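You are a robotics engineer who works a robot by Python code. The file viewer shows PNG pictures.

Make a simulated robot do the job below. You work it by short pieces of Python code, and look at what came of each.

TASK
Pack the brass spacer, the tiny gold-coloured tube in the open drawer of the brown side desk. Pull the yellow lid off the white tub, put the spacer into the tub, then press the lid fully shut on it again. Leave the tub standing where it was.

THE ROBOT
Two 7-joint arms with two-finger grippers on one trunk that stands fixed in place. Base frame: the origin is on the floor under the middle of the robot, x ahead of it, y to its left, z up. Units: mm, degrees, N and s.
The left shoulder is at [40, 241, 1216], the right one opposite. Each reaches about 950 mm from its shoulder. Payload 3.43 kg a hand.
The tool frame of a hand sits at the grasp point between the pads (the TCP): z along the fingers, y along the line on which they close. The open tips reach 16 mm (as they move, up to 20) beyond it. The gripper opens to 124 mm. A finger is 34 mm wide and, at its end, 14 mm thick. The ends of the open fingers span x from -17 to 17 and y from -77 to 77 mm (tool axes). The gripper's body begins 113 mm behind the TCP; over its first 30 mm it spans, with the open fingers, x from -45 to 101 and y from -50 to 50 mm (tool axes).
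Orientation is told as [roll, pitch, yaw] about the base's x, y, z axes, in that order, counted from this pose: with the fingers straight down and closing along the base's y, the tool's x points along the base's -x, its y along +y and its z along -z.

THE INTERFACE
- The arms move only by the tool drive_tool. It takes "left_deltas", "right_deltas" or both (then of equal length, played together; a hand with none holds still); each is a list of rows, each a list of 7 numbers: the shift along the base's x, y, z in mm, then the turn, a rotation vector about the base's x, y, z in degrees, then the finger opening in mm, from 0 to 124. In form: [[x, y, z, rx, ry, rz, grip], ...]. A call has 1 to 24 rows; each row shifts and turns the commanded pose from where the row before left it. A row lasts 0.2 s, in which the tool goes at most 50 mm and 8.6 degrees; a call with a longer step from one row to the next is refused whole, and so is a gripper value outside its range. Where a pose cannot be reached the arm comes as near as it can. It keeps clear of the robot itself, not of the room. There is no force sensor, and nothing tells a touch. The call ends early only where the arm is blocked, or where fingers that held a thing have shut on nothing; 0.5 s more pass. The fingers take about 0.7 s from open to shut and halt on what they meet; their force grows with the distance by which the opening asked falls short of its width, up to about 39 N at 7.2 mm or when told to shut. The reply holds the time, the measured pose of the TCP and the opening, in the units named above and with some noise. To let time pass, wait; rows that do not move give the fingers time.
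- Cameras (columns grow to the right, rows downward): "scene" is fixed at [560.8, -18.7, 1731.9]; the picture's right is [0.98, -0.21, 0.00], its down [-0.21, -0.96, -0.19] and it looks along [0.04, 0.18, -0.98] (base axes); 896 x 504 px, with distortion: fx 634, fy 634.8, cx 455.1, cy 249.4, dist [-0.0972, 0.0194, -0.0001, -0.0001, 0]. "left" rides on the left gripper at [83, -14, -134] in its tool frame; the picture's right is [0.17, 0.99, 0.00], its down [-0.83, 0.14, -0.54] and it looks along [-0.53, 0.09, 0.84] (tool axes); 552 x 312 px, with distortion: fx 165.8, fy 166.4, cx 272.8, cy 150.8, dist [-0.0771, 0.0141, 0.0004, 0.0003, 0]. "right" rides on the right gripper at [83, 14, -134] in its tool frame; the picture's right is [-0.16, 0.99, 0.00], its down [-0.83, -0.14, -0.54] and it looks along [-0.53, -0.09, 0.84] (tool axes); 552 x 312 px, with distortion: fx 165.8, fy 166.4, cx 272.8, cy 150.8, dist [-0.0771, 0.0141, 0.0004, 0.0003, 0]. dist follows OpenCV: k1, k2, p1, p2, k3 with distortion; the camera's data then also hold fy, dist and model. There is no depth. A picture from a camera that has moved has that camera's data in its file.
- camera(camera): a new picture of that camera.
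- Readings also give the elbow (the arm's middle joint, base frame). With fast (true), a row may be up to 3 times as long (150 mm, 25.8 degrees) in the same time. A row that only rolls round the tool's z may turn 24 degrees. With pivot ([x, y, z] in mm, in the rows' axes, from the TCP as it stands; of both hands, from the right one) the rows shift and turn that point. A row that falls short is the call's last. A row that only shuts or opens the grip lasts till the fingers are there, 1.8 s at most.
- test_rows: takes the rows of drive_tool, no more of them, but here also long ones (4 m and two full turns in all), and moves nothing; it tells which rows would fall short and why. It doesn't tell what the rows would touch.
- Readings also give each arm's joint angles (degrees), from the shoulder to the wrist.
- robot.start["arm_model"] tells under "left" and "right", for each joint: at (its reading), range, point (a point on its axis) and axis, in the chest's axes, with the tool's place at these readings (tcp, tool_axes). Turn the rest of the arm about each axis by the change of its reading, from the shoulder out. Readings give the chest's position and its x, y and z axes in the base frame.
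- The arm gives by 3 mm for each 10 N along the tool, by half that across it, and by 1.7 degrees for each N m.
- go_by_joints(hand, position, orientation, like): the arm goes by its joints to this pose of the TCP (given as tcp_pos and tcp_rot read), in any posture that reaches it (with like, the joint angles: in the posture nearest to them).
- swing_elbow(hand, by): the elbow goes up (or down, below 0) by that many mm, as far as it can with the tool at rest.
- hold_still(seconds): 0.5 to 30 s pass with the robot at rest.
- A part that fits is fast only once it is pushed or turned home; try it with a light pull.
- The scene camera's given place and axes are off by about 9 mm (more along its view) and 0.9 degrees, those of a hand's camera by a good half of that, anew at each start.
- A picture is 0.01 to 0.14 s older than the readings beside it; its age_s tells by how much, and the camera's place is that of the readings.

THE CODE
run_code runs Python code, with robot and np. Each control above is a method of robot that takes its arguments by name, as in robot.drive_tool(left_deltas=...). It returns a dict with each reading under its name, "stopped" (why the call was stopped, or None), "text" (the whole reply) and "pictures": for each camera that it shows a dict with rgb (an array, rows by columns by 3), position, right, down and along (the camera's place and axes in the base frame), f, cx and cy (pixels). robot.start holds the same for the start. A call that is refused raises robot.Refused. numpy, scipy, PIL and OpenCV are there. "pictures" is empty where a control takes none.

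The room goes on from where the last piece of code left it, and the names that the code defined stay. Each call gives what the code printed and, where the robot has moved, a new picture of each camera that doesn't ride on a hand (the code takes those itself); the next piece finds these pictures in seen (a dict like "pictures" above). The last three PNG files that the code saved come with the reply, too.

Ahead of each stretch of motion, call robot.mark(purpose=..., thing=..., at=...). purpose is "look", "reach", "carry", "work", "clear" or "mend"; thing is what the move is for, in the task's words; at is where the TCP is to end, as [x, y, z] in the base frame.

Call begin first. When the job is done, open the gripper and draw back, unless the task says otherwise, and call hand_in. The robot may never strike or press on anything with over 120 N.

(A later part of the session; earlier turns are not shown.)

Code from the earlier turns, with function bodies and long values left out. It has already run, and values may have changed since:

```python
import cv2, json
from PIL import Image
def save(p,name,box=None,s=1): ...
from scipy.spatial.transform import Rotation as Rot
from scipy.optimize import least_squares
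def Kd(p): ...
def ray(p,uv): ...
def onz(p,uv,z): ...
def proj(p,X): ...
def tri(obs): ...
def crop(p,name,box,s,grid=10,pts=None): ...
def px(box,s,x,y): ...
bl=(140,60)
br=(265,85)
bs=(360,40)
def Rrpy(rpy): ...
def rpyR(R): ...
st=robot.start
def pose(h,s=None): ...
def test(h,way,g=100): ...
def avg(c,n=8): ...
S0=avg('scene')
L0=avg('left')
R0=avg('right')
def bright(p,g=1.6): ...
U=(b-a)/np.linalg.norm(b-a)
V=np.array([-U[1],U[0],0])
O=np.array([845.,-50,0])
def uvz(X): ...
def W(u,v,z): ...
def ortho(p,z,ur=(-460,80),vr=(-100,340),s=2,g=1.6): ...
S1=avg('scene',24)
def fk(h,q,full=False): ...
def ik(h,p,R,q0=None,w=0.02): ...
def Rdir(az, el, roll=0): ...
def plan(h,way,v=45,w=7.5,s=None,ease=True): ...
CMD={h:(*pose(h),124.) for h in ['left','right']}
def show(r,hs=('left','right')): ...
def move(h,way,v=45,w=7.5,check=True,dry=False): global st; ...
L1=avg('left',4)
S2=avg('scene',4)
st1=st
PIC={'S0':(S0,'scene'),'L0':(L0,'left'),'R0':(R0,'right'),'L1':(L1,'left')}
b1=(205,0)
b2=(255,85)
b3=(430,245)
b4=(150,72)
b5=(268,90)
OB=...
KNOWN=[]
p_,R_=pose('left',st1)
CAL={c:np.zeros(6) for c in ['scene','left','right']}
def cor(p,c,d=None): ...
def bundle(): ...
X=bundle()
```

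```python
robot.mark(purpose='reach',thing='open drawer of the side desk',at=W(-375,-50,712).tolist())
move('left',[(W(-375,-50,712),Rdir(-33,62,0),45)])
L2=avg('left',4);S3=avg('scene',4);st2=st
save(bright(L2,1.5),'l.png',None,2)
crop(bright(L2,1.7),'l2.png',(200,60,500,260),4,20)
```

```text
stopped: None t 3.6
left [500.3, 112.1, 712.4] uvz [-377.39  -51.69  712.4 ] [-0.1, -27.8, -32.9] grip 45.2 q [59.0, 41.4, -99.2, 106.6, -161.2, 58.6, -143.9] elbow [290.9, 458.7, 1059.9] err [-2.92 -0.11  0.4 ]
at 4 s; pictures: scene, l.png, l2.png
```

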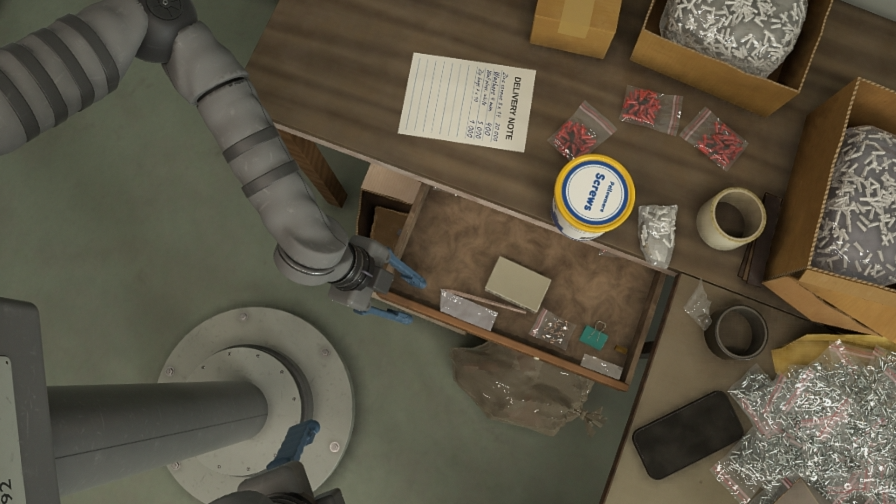

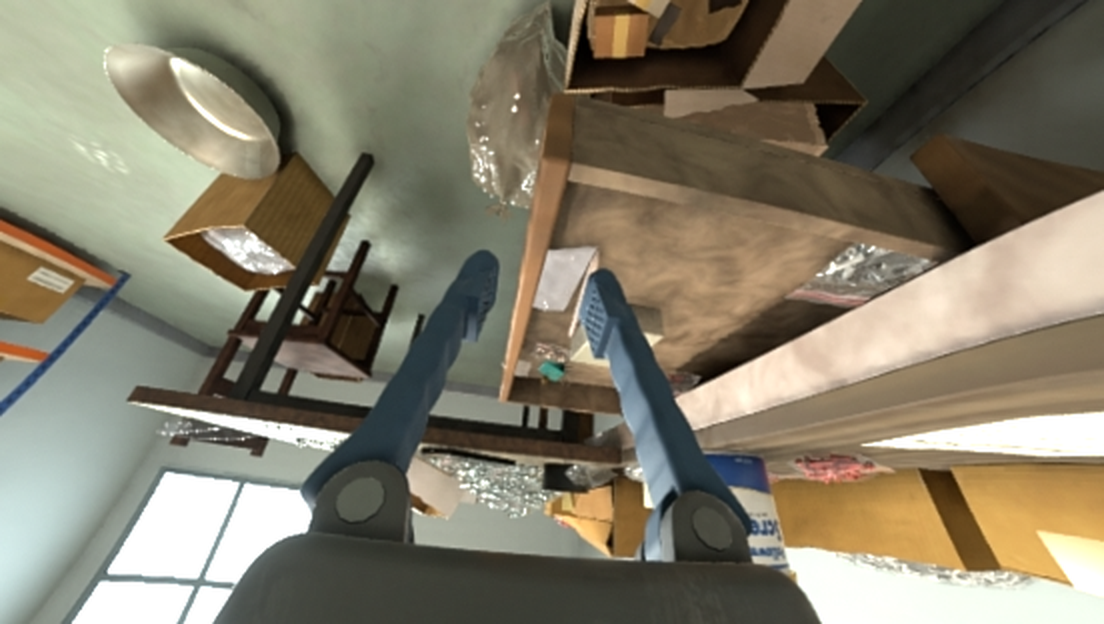

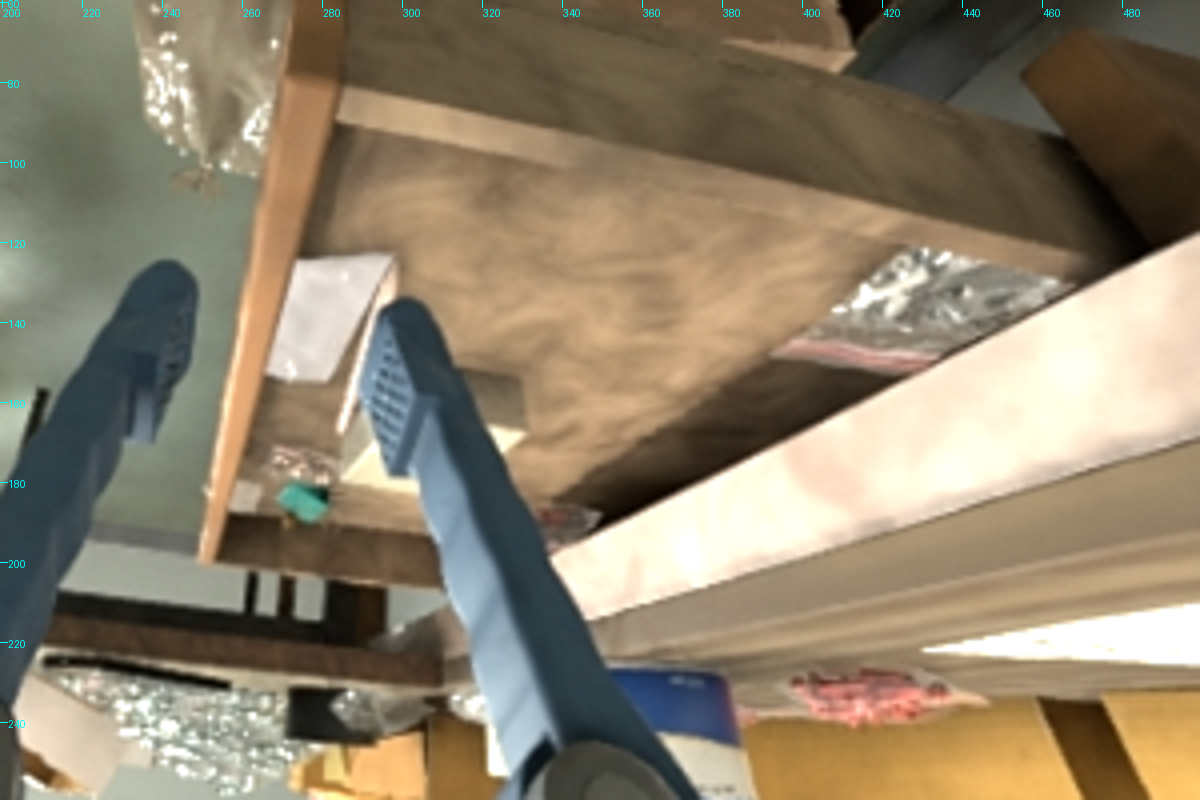

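```python
def onu(p,uv,u):
    o,d=ray(p,uv);return uvz(o+d*((u-(o-O)@U)/(d@U)))
def onv(p,uv,v):
    o,d=ray(p,uv);return uvz(o+d*((v-(o-O)@V)/(d@V)))
c=cor(L2,'left');print(uvz(c['position']))
b=(200,60)
for xy in [(1065,137),(1145,250),(342,86),(283,80),(700,52),(1100,262)]: print(xy,onu(c,px(b,4,*xy),-429))
for xy in [(335,122),(272,115),(297,250),(250,250),(216,560),(198,560)]: print(xy,uvz(onz(c,px(b,4,*xy),675)))
for xy in [(392,253),(328,380),(298,258),(264,374),(600,520),(930,370)]: print(xy,uvz(onz(c,px(b,4,*xy),633)))
print(robot.camera(camera='left')['text'])
```

```text
[-516.88  -65.97  794.17]
(1065, 137) [-429.    166.86  627.2 ]
(1145, 250) [-429.    164.49  671.16]
(342, 86) [-429.    -52.3   675.42]
(283, 80) [-429.    -64.62  676.95]
(700, 52) [-429.     41.99  631.94]
(1100, 262) [-429.    143.65  679.7 ]
(335, 122) [-419.22  -51.81  675.  ]
(272, 115) [-418.1   -65.75  675.  ]
(297, 250) [-374.06  -53.32  675.  ]
(250, 250) [-370.84  -66.19  675.  ]
(216, 560) [  2.72 -58.27 675.  ]
(198, 560) [ 10.17 -72.06 675.  ]
(392, 253) [-330.82  -14.14  633.  ]
(328, 380) [-228.49  -18.25  633.  ]
(298, 258) [-319.18  -47.77  633.  ]
(264, 374) [-225.12  -50.39  633.  ]
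(600, 520) [-76.91 218.96 633.  ]
(930, 370) [-317.17  242.06  633.  ]
taken
at 4 s; pictures: none, as the robot has not moved
```

```python
ps=[robot.camera(camera='left')['pictures']['left']['position'] for i in range(6)];print(np.std(ps,0))
CMD['left']=(pose('left')[0],CMD['left'][1],45)
robot.mark(purpose='reach',thing='open drawer of the side desk',at=W(-368,-59.7,668).tolist())
move('left',[(W(-371,-59.7,692),None,45),(W(-368,-59.7,668),None,40)],v=25)
La=avg('left',2);c=cor(La,'left')
save(bright(La,1.4),'l.png',None,2)
crop(bright(La,1.5),'l2.png',(200,80,340,200),7,10,pts=proj(c,[W(u,v,675) for u in range(-420,-300,10) for v in (-53.2,-66.2)]))
```

```text
[0. 0. 0.]
stopped: None t 4.8
left [505.6, 101.3, 667.9] uvz [-367.06  -57.86  667.9 ] [-0.2, -28.0, -32.9] grip 40.4 q [54.9, 37.3, -99.3, 99.0, -162.9, 54.1, -142.4] elbow [290.7, 439.3, 1031.5] err [ 1.79  1.03 -0.1 ]
at 5 s; pictures: scene, l.png, l2.png
```

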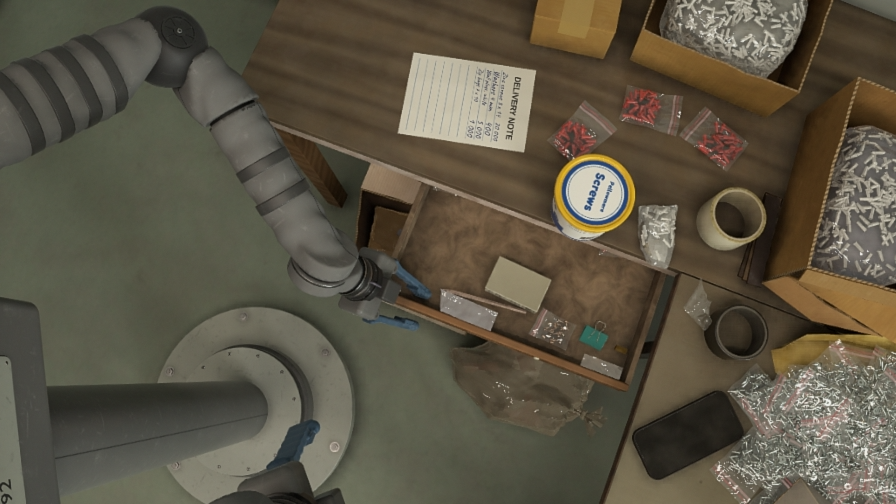

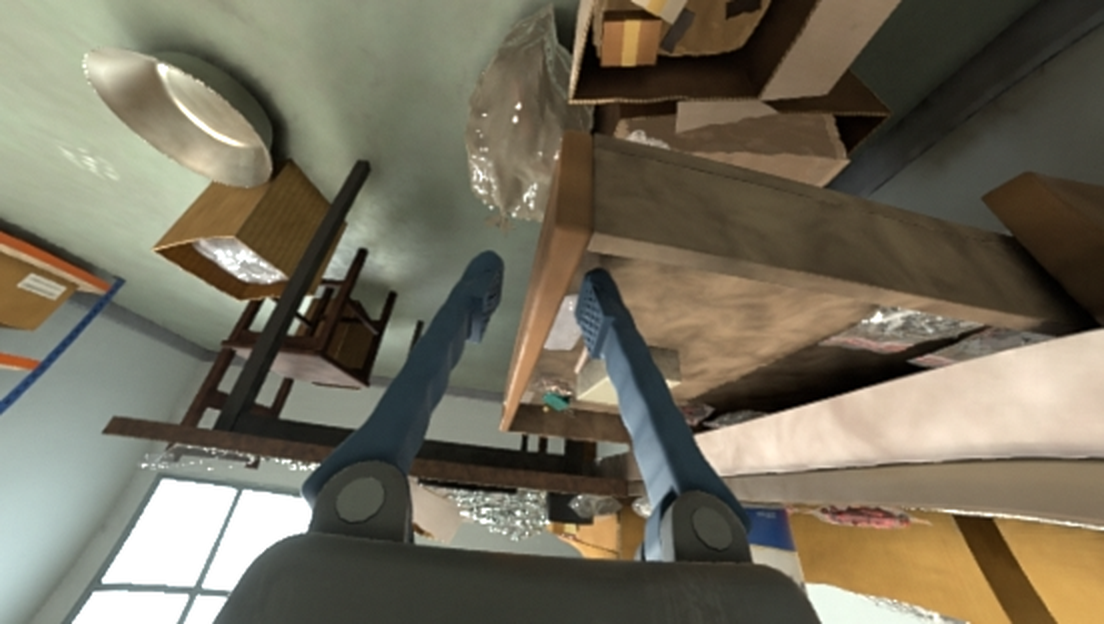

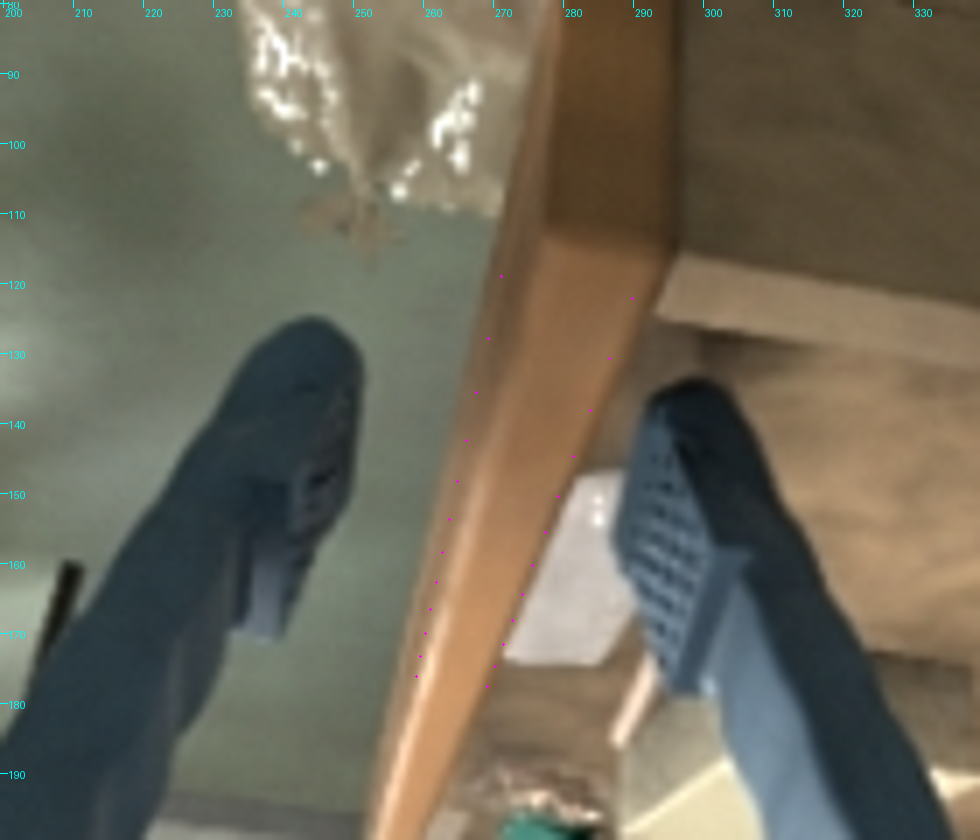

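```python
def shift(a,b,box):
    g=lambda p:cv2.cvtColor(p['rgb'],cv2.COLOR_RGB2GRAY).astype('f')[box[1]:box[3],box[0]:box[2]]
    M=np.eye(2,3,dtype='f');cc,M=cv2.findTransformECC(g(a),g(b),M,cv2.MOTION_TRANSLATION,(3,100,1e-5),None,1);return M[:,2],cc
robot.mark(purpose='work',thing='open drawer of the side desk',at=W(-368,-65,668).tolist())
move('left',[(W(-368,-61,668),None,30),(W(-368,-61,668),None,0)],check=False)
Sa=avg('scene',2);print(shift(S1,Sa,(475,245,640,375)))
move('left',[(W(-368,-65,668),None,0)],v=2,check=False)
Sb=avg('scene',2);print(shift(S1,Sb,(475,245,640,375)))
Lb=avg('left',2);save(bright(Lb,1.4),'l.png',None,2)
```

```text
stopped: None t 5.5
left [505.9, 101.1, 667.6] uvz [-366.7   -57.87  667.6 ] [0.0, -28.0, -33.1] grip 13.3 q [54.9, 37.2, -99.3, 98.9, -163.1, 54.2, -142.4] elbow [292.0, 436.1, 1032.7] err [ 2.79  1.92 -0.4 ]
(array([-0.39,  1.07], dtype=float32), 0.965406204097203)
stopped: None t 6.8
left [503.0, 98.1, 667.5] uvz [-367.5   -61.96  667.5 ] [0.1, -28.0, -33.4] grip 13.3 q [54.8, 36.9, -99.4, 99.2, -163.7, 54.7, -142.1] elbow [289.5, 437.2, 1029.8] err [ 2.07  2.28 -0.5 ]
(array([-1.22,  3.33], dtype=float32), 0.949963011627652)
at 7 s; pictures: scene, l.png
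```

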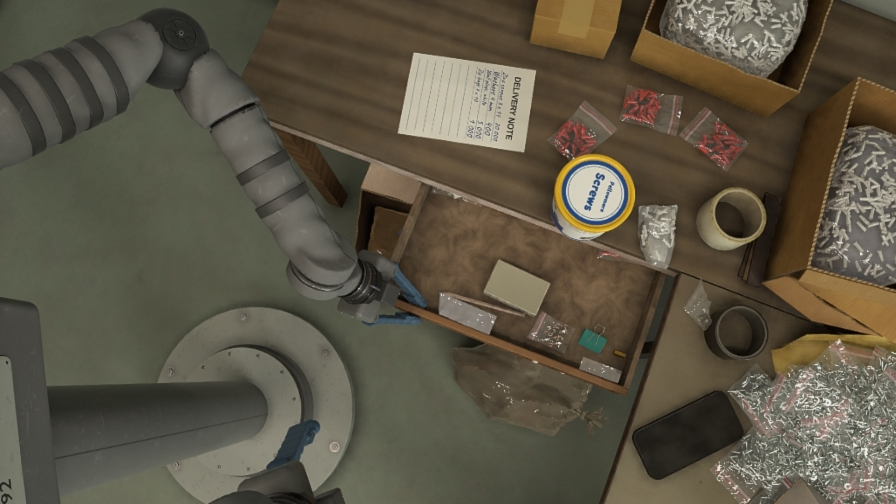

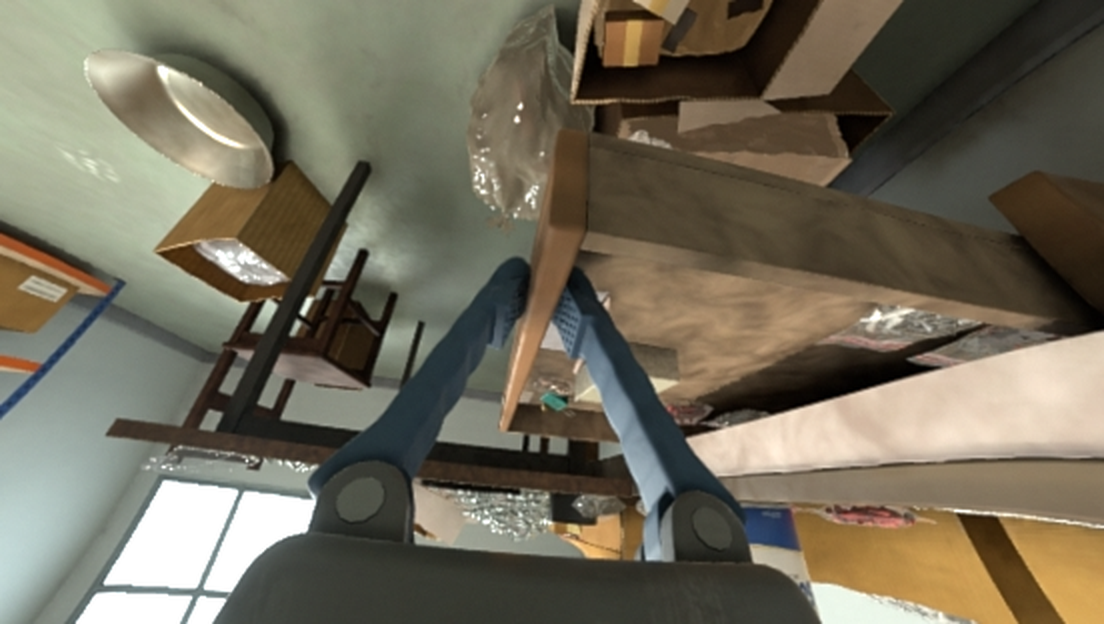

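```python
Lb=avg('left',10);c=cor(Lb,'left')
crop(bright(Lb,3.0),'l2.png',(320,130,552,240),5,20)
ortho(c,633,ur=(-460,60),vr=(60,480),s=2,g=3).save('l.png')
print(ik('left',W(-368,-215,668),CMD['left'][1]))
move('left',[(W(-368,-235,668),None,0)],v=10,dry=True)
```

```text
(array([  84.5 ,   -1.  , -143.63,  101.48, -163.  ,   50.86,  -82.51]), np.float64(15.703163282055806))
17 rows: left hand would fall short: row 2, 3, 4, 5, 6, 7, 8, 9, 10, 11, 12, 13, 14, 15, 16, 17 (row 2: joint 5 at its end (1 is at the shoulder); short by 11.0 mm and 0.0 degrees; another posture of the arm reaches the last pose)
at 7 s; pictures: scene, l2.png, l.png
```

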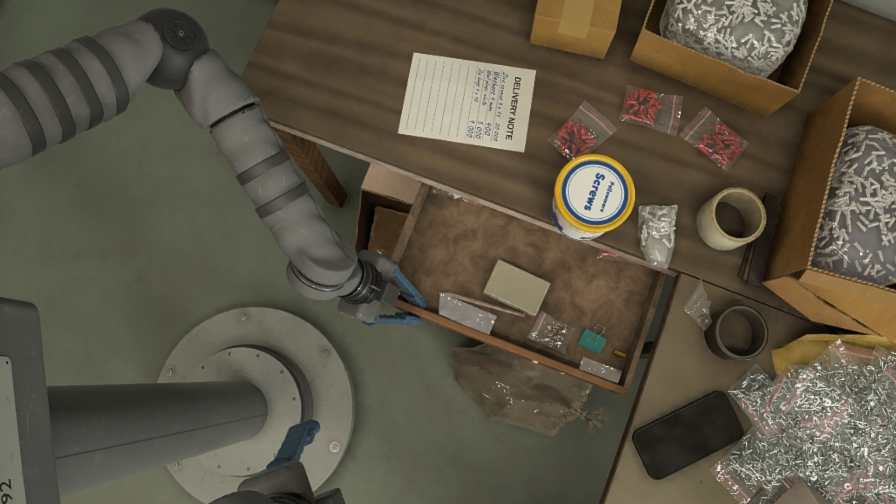

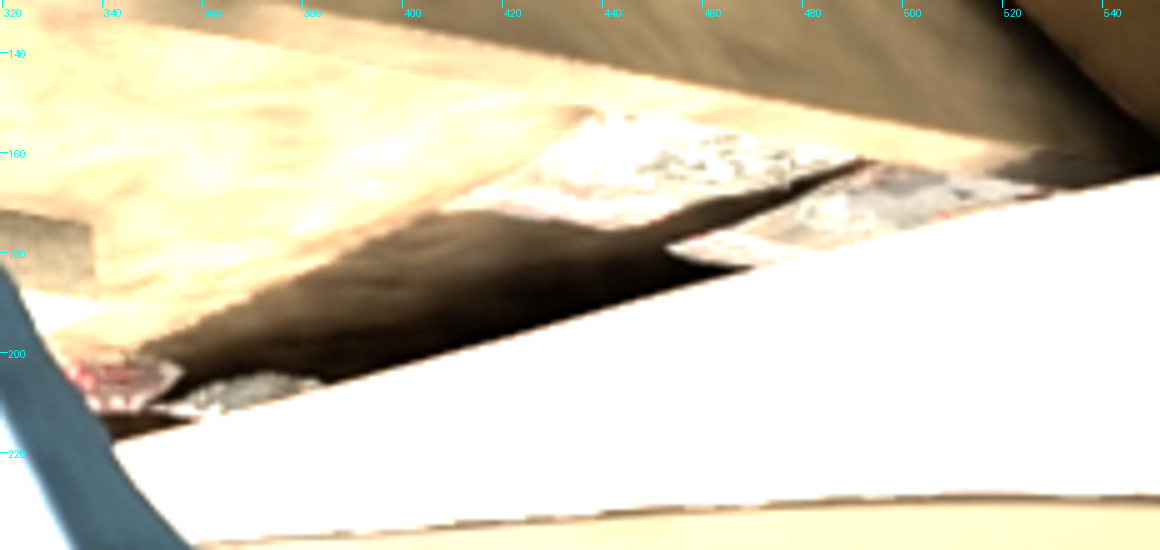

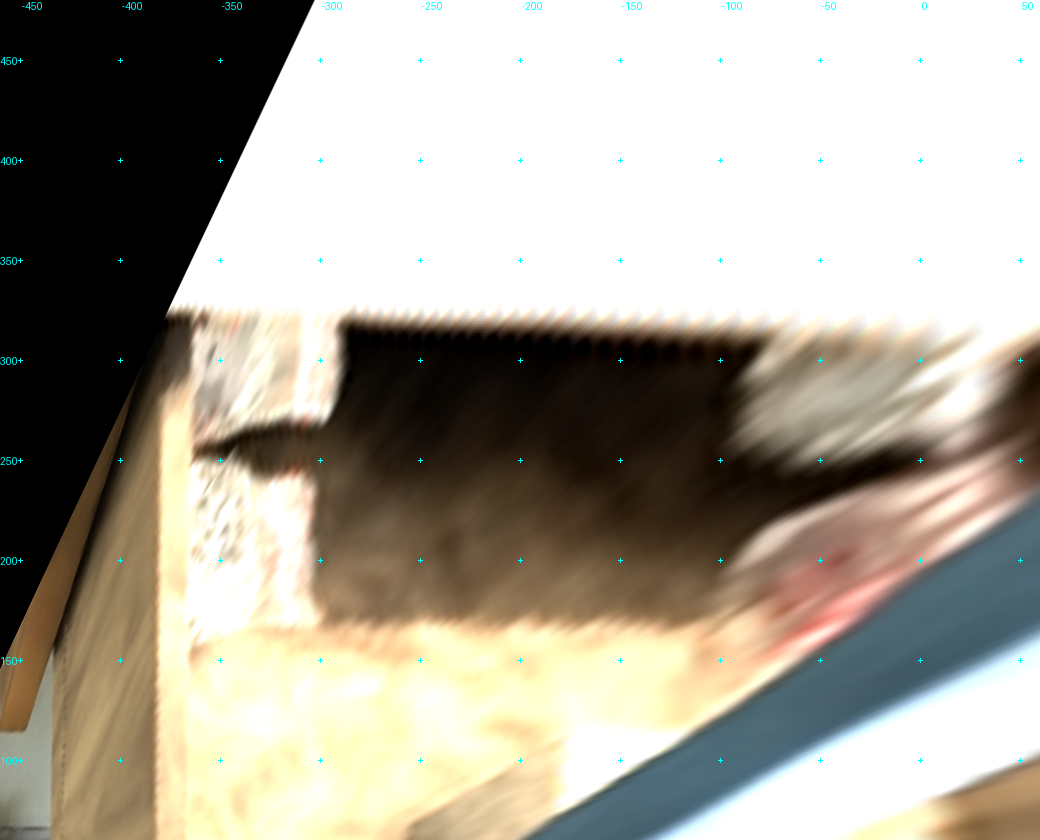

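```python
for el in [62,70,78,85]:
    for v in [-65,-120,-170,-230]:
        q,e=ik('left',W(-368,v,668),Rdir(-33,el,0));print(el,v,q,round(e,1),fk('left',q,True)[2][3])
    move('left',[(W(-368,-68,668),Rdir(-33,(62+el)/2,0),17),(W(-368,-90,668),Rdir(-33,el,0),17),(W(-368,-235,668),None,17)],v=10,dry=True)
```

```text
62 -65 [  63.65   34.86 -111.55   99.48 -163.     50.18 -130.68] 1.1 [ 319.09  426.74 1064.45]
62 -120 [  72.23   25.21 -124.12  100.87 -163.     50.56 -115.81] 10.8 [ 360.71  373.86 1094.35]
62 -170 [  79.4    12.57 -135.11  101.47 -163.     50.84  -99.05] 15.6 [ 392.04  299.46 1127.14]
62 -230 [  85.8    -5.58 -146.    101.38 -163.     50.84  -77.18] 14.8 [ 399.98  188.24 1163.17]
19 rows: left hand would fall short: row 3, 4, 5, 6, 7, 8, 9, 10, 11, 12, 13, 14, 15, 17, 18 (row 3: joint 5 at its end (1 is at the shoulder); short by 10.0 mm and 0.0 degrees; another posture of the arm reaches the last pose)
70 -65 [  59.12   33.51 -101.33   96.39 -153.43   60.83 -149.01] 0.0 [ 313.46  417.88 1044.8 ]
70 -120 [  57.9    28.82 -102.19   99.   -159.75   66.46 -143.47] 0.0 [ 320.79  391.06 1031.56]
70 -170 [  59.56   23.13 -106.69  100.14 -163.     69.47 -136.03] 0.0 [ 336.    357.59 1031.19]
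70 -230 [  64.97   13.6  -116.08   99.97 -163.     69.73 -122.99] 0.0 [ 362.75  300.07 1049.67]
19 rows: every row is in reach
78 -65 [  61.76   29.74 -101.6    91.63 -144.41   67.38 -157.18] 0.0 [ 330.57  396.35 1052.3 ]
78 -120 [  61.03   25.17 -102.85   94.26 -149.46   71.26 -150.65] 0.0 [ 337.97  369.43 1042.58]
78 -170 [  60.12   20.31 -103.78   95.4  -153.41   74.96 -145.77] 0.0 [ 343.25  339.89 1032.66]
78 -230 [  58.8    13.73 -104.78   95.23 -157.27   79.28 -141.02] 0.0 [ 346.36  298.8  1020.67]
20 rows: every row is in reach
85 -65 [  63.07   26.09 -101.16   86.23 -138.36   73.89 -164.55] 0.0 [ 342.55  374.77 1055.02]
85 -120 [  62.56   21.72 -102.55   88.9  -142.15   76.44 -157.72] 0.0 [ 348.88  348.43 1047.48]
85 -170 [  61.79   17.05 -103.5    90.06 -145.23   79.01 -152.47] 0.0 [ 352.98  319.57 1039.33]
85 -230 [  60.53   10.72 -104.38   89.88 -148.4    82.15 -147.3 ] 0.0 [ 354.39  279.64 1028.92]
20 rows: every row is in reach
at 7 s; pictures: scene
```

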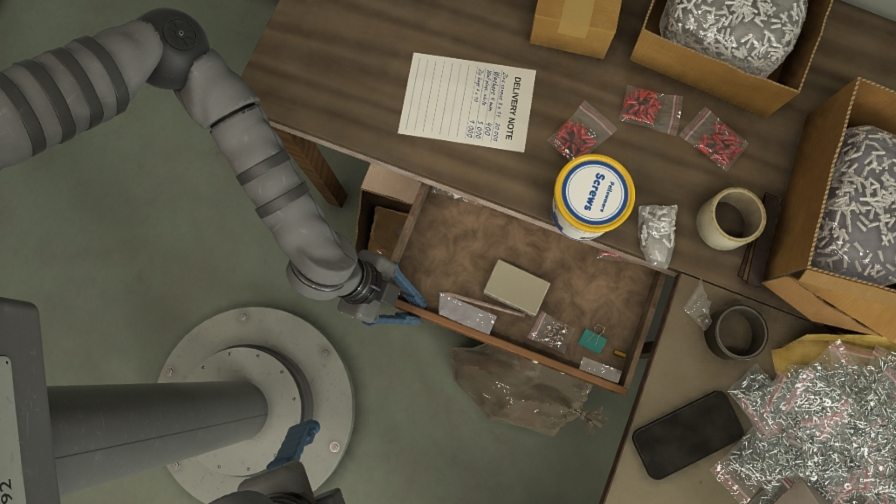

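```python
def spacer(p,z=637,box=(540,300,660,480)):
    f=p.get('rgbf',p['rgb'].astype(float))[box[1]:box[3],box[0]:box[2]]
    y=(f[...,1]-f[...,2])/(f[...,1]+f[...,2]+5);m=(y>0.33)&(f[...,1]>35)&(f[...,0]<1.55*f[...,1])
    n,lab,stt,cen=cv2.connectedComponentsWithStats(m.astype(np.uint8));k=1+np.argmax(stt[1:,4])
    yy,xx=np.nonzero(lab==k);c=cor(p,'scene');pts=np.array([uvz(onz(c,(x+box[0],y+box[1]),z))[:2] for x,y in zip(xx,yy)])
    w,e=np.linalg.eigh(np.cov(pts.T));return pts.mean(0),np.degrees(np.arctan(e[1,1]/e[0,1])).round(1),np.sqrt(12*w),len(pts)
def og(p): return np.array(ortho(cor(p,'scene'),660,ur=(-285,-145),vr=(-260,120),s=1,g=1).convert('L')).astype('f')
def padv(p):
    f=p.get('rgbf',p['rgb'].astype(float))[235:450,420:570];m=(f[...,1]>115)&(f[...,1]-f[...,2]>18)&(f[...,0]<1.15*f[...,1])
    n,lab,stt,cen=cv2.connectedComponentsWithStats(cv2.morphologyEx(m.astype(np.uint8),cv2.MORPH_OPEN,np.ones((5,5))));k=1+np.argmax(stt[1:,4])
    return uvz(onz(cor(p,'scene'),cen[k]+[420,235],660))
def clipv(p):
    f=p.get('rgbf',p['rgb'].astype(float))[290:490,500:640];m=(f[...,1]>1.4*f[...,0])&(f[...,1]>60)&(f[...,1]>f[...,2])
    yy,xx=np.nonzero(m);return uvz(onz(cor(p,'scene'),(xx.mean()+500,yy.mean()+290),642))
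for p in [S1,Sa,Sb]: print(spacer(p),padv(p),clipv(p))
robot.mark(purpose='work',thing='open drawer of the side desk',at=W(-368,-215,668).tolist())
move('left',[(W(-368,-66,668),Rdir(-33,63,0),17),(W(-368,-67,668),Rdir(-33,65,0),17),(W(-368,-68,668),Rdir(-33,68,0),17),(W(-368,-81,668),Rdir(-33,76,0),17)],v=4)
Sc=avg('scene',2);print(spacer(Sc),padv(Sc),clipv(Sc))
```

```text
(array([-4.31, -3.3 ]), np.float64(-4.4), array([ 6.52, 19.65]), 42) [-209.91   38.08  660.  ] [-56.6   -1.75 642.  ]
(array([-3.83, -7.34]), np.float64(12.9), array([10.71, 16.18]), 40) [-209.72   36.16  660.  ] [-56.34  -3.78 642.  ]
(array([ -5.05, -10.86]), np.float64(-2.8), array([ 9.65, 19.03]), 44) [-210.03   31.95  660.  ] [-56.46  -8.   642.  ]
stopped: None t 9.0
left [495.7, 82.5, 668.5] uvz [-365.13  -79.02  668.5 ] [0.1, -14.0, -33.4] grip 17.5 q [66.8, 28.0, -109.9, 93.5, -143.7, 61.3, -147.9] elbow [346.8, 387.1, 1074.1] err [3.48 0.1  0.5 ]
(array([ -4.76, -25.82]), np.float64(3.3), array([ 9.18, 17.96]), 53) [-210.05   16.92  660.  ] [-56.72 -22.68 642.  ]
at 9 s; pictures: scene
```

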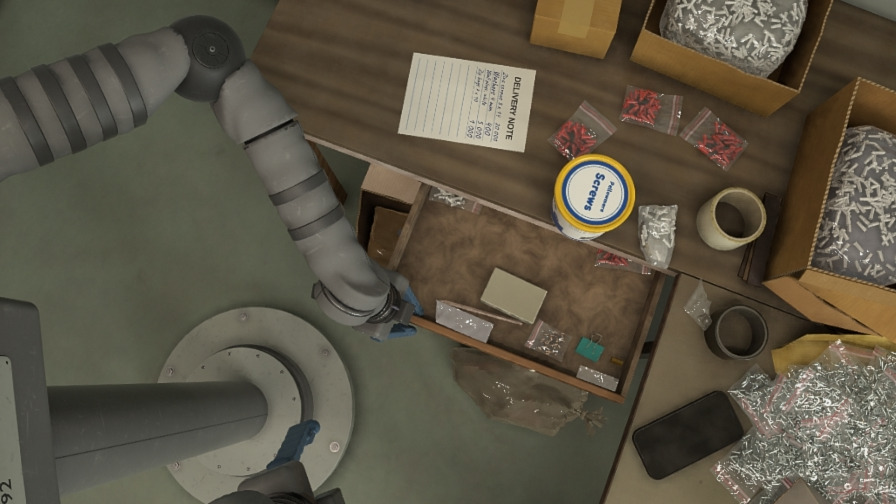

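```python
v=-81;last=clipv(Sc)[1]
for i in range(11):
    v-=14
    rows,end=plan('left',[(W(-368,v,668),None,17)],v=7.1)
    st=robot.drive_tool(left_deltas=rows);CMD['left']=end
    Sc=st['pictures'].get('scene') or avg('scene',1)
    cv_=clipv(Sc)[1];print(v,uvz(st['left_tcp_pos']),st['left_tcp_rot'],st['left_grip_width'],st['stopped'],'out',round(-1.75-cv_,1),spacer(Sc)[:2],st['time_s'])
    if st['stopped'] or last-cv_<12.3: break
    last=cv_
Lc=avg('left',2);save(bright(Lc,1.4),'l.png',None,2)
```

```text
-95 [-365.47  -90.44  667.5 ] [0.3, -13.9, -33.1] 17.1 None out 33.3 (array([ -4.84, -35.52]), np.float64(1.3)) 10.0
-109 [-366.87 -105.18  668.1 ] [0.3, -13.9, -33.1] 17.1 None out 47.2 (array([ -6.34, -46.32]), np.float64(5.3)) 10.8
-123 [-366.55 -119.64  668.9 ] [0.2, -13.9, -33.4] 17.5 None out 61.1 (array([ -6.01, -61.02]), np.float64(-0.6)) 12.7
-137 [-367.38 -133.41  668.6 ] [0.2, -13.8, -33.3] 17.1 None out 75.8 (array([ -4.64, -74.38]), np.float64(-0.1)) 13.6
-151 [-365.73 -138.9   667.7 ] [0.8, -13.8, -33.0] 18.9 None out 80.1 (array([ -5.98, -78.22]), np.float64(-0.7)) 14.5
at 14 s; pictures: scene, l.png
```

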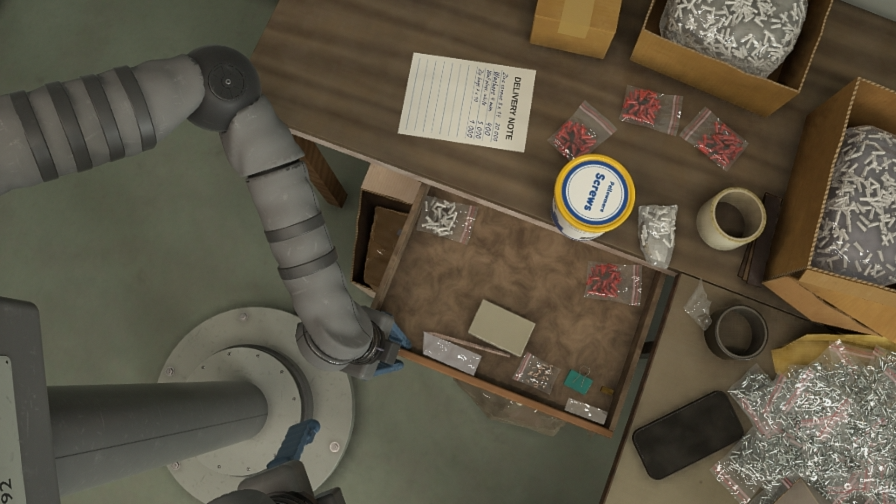

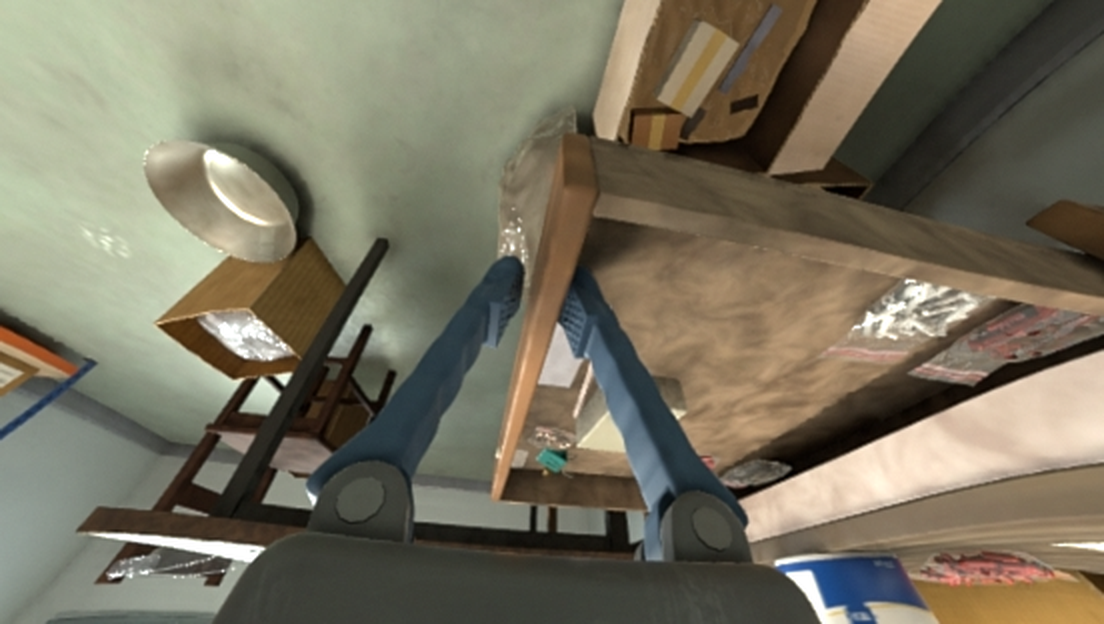

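```python
def toolcam(p,h,s):
    c=cor(p,h);t,R=pose(h,s);q=dict(c);q['position']=R.T@(c['position']-t)
    for k in ['right','down','along']: q[k]=R.T@c[k]
    return q
TL=toolcam(L2,'left',st2);TR=toolcam(R0,'right',robot.start);print(TL['position'],TR['position'])
crop(bright(L2,2.0),'l.png',(205,115,345,215),9,10)
crop(bright(R0,1.8),'r.png',(170,105,380,215),6,10)
Sd=avg('scene',12)
crop(bright(Sd,1.8),'s.png',(255,405,335,485),11,10)
```

```text
[  85.28  -14.31 -137.37] [  83.19   15.71 -135.85]
at 14 s; pictures: l.png, r.png, s.png
```

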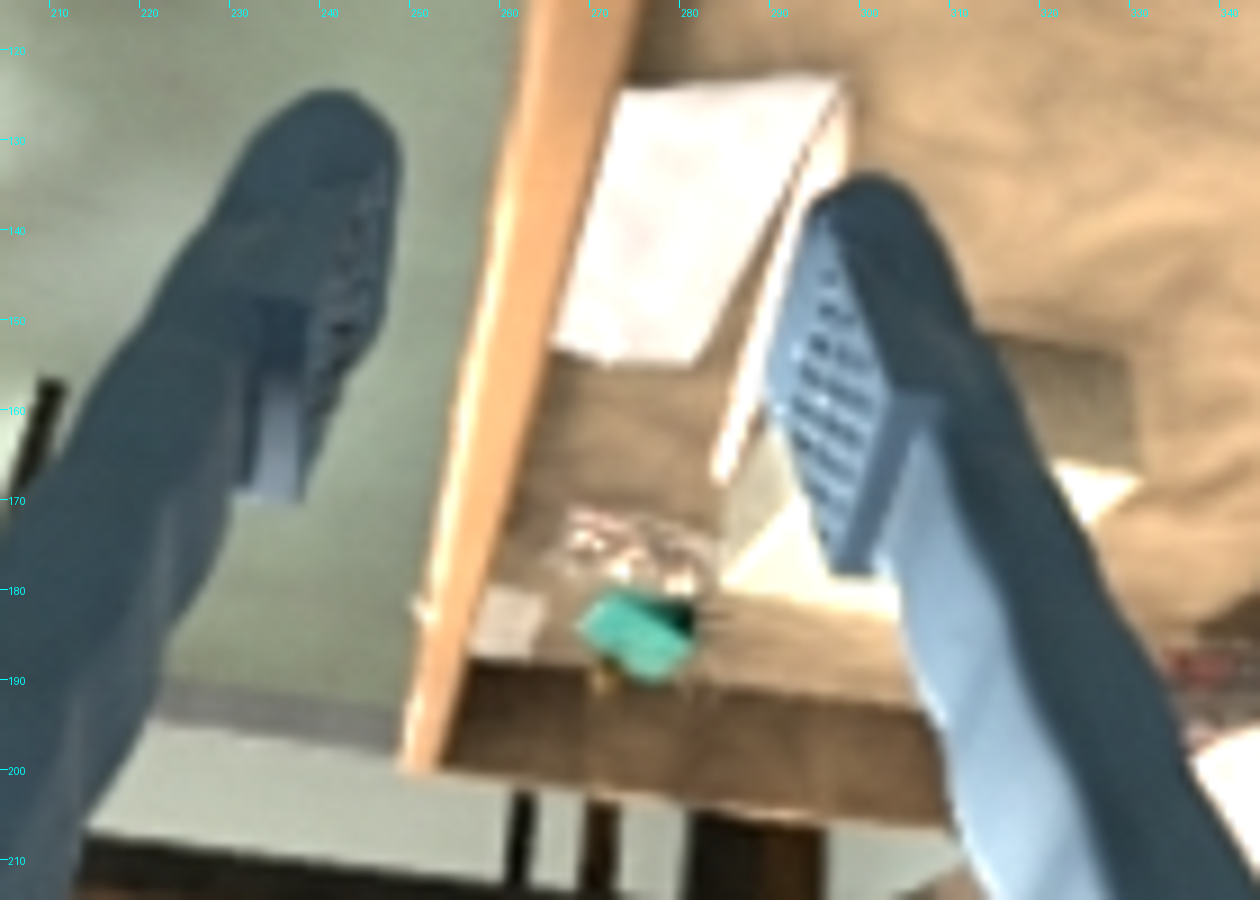

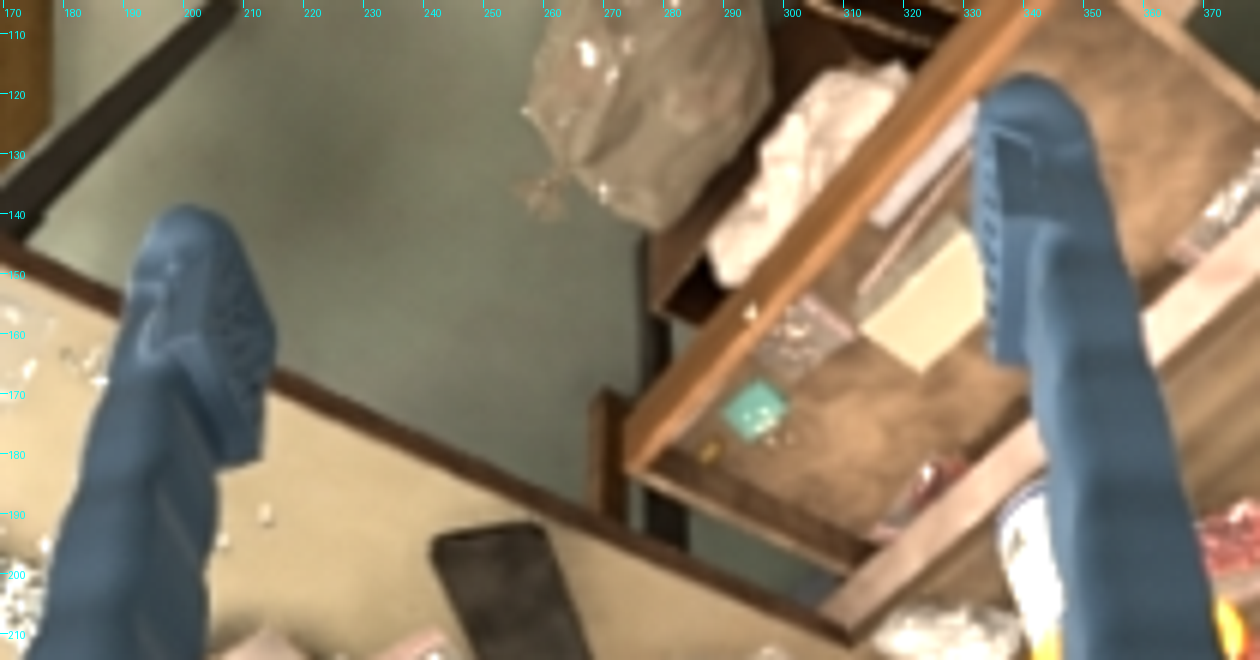

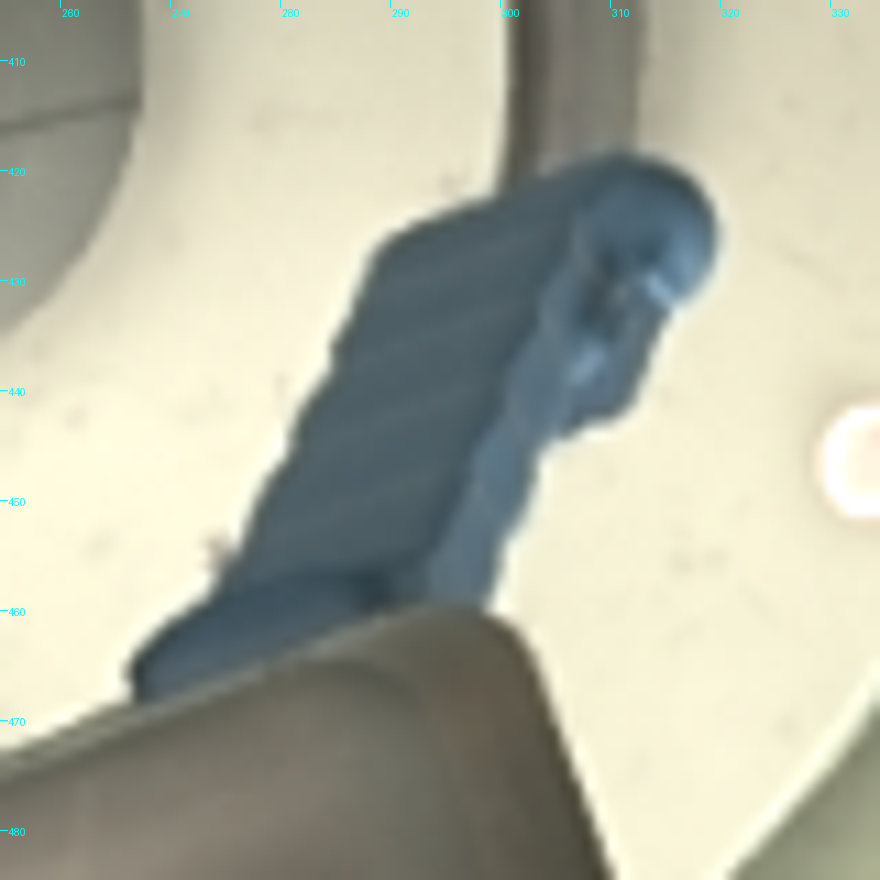

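```python
ortho(cor(Sd,'scene'),634,ur=(-180,60),vr=(-165,20),s=5,g=2).save('s.png')
crop(bright(S3,1.8),'s2.png',(325,235,440,335),10,10)
Lc=avg('left',10)
crop(bright(Lc,1.8),'l.png',(240,200,320,260),14,10)
```

```text
at 14 s; pictures: s.png, s2.png, l.png
```

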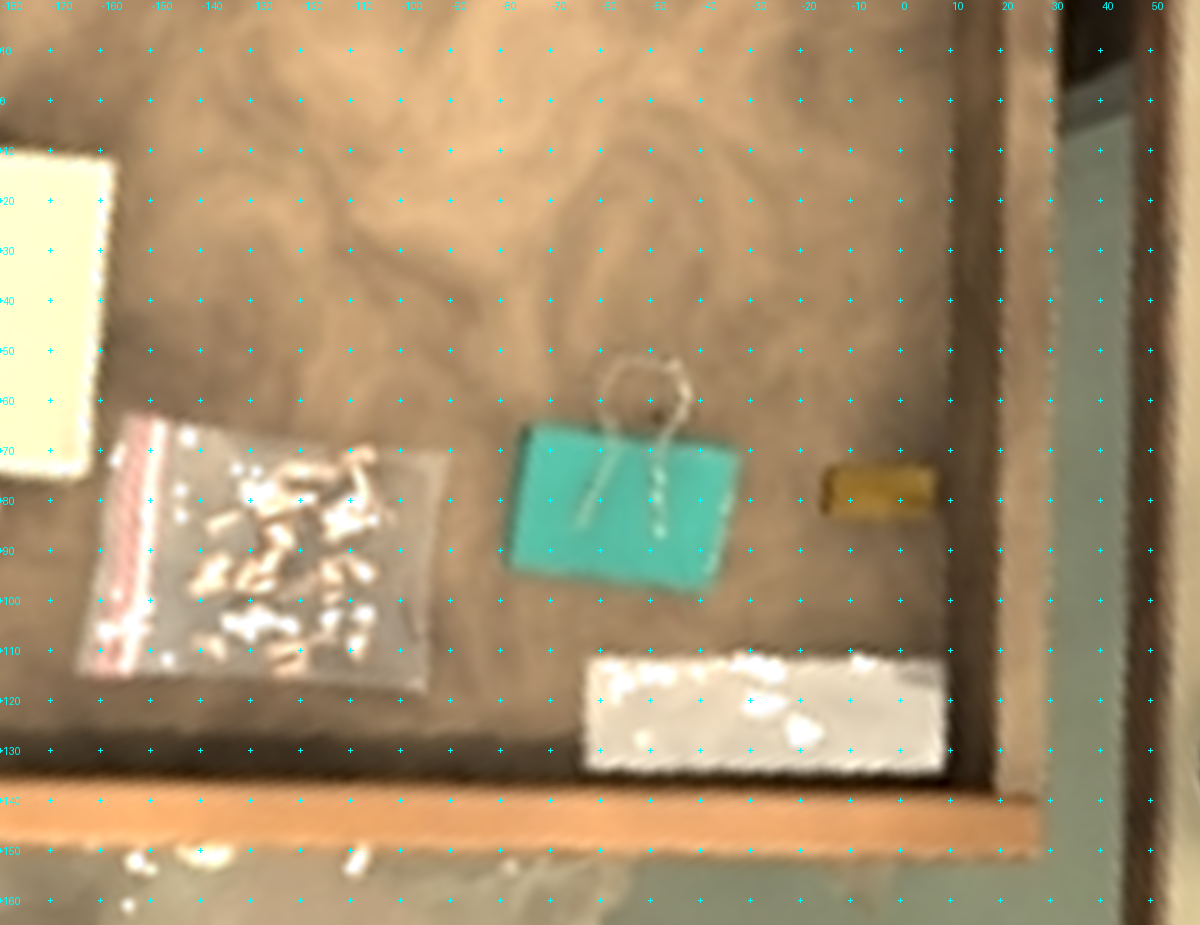

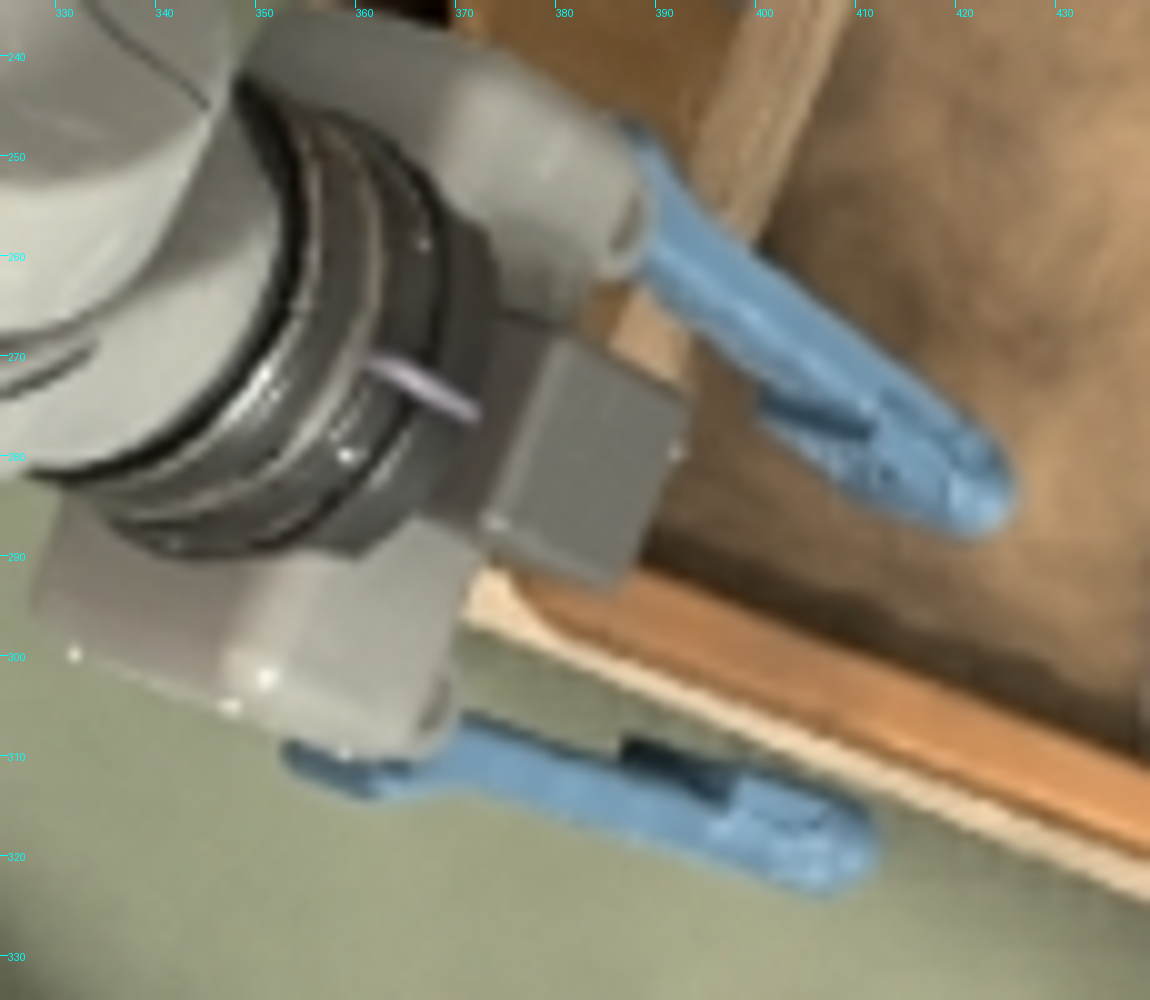

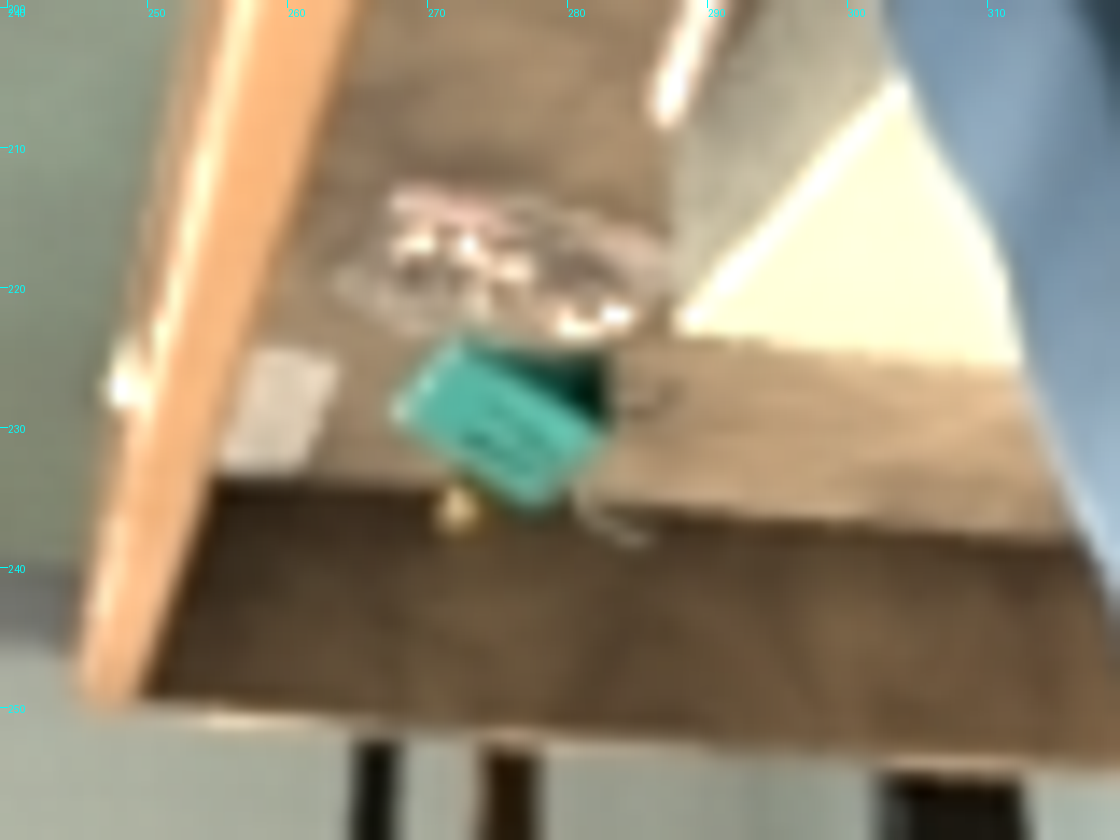

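```python
def side(p,boxes,s,g,name):
    ims=[]
    for b in boxes:
        crop(bright(p,g),'/tmp/t.png',b,s,10);ims.append(np.array(Image.open('/tmp/t.png')))
    return np.hstack(ims)
A=side(L0,[(155,225,205,280),(332,235,382,290)],10,2.2,'');B=side(R0,[(150,235,200,290),(335,220,385,275)],10,2.2,'')
Image.fromarray(np.vstack([A,B])).save('piv.png')
A=side(L0,[(175,115,225,175),(312,135,362,195)],10,2.0,'');B=side(R0,[(180,132,230,192),(318,112,368,172)],10,2.0,'')
Image.fromarray(np.vstack([A,B])).save('pad.png')
```

```text
at 14 s; pictures: piv.png, t.png, pad.png
```

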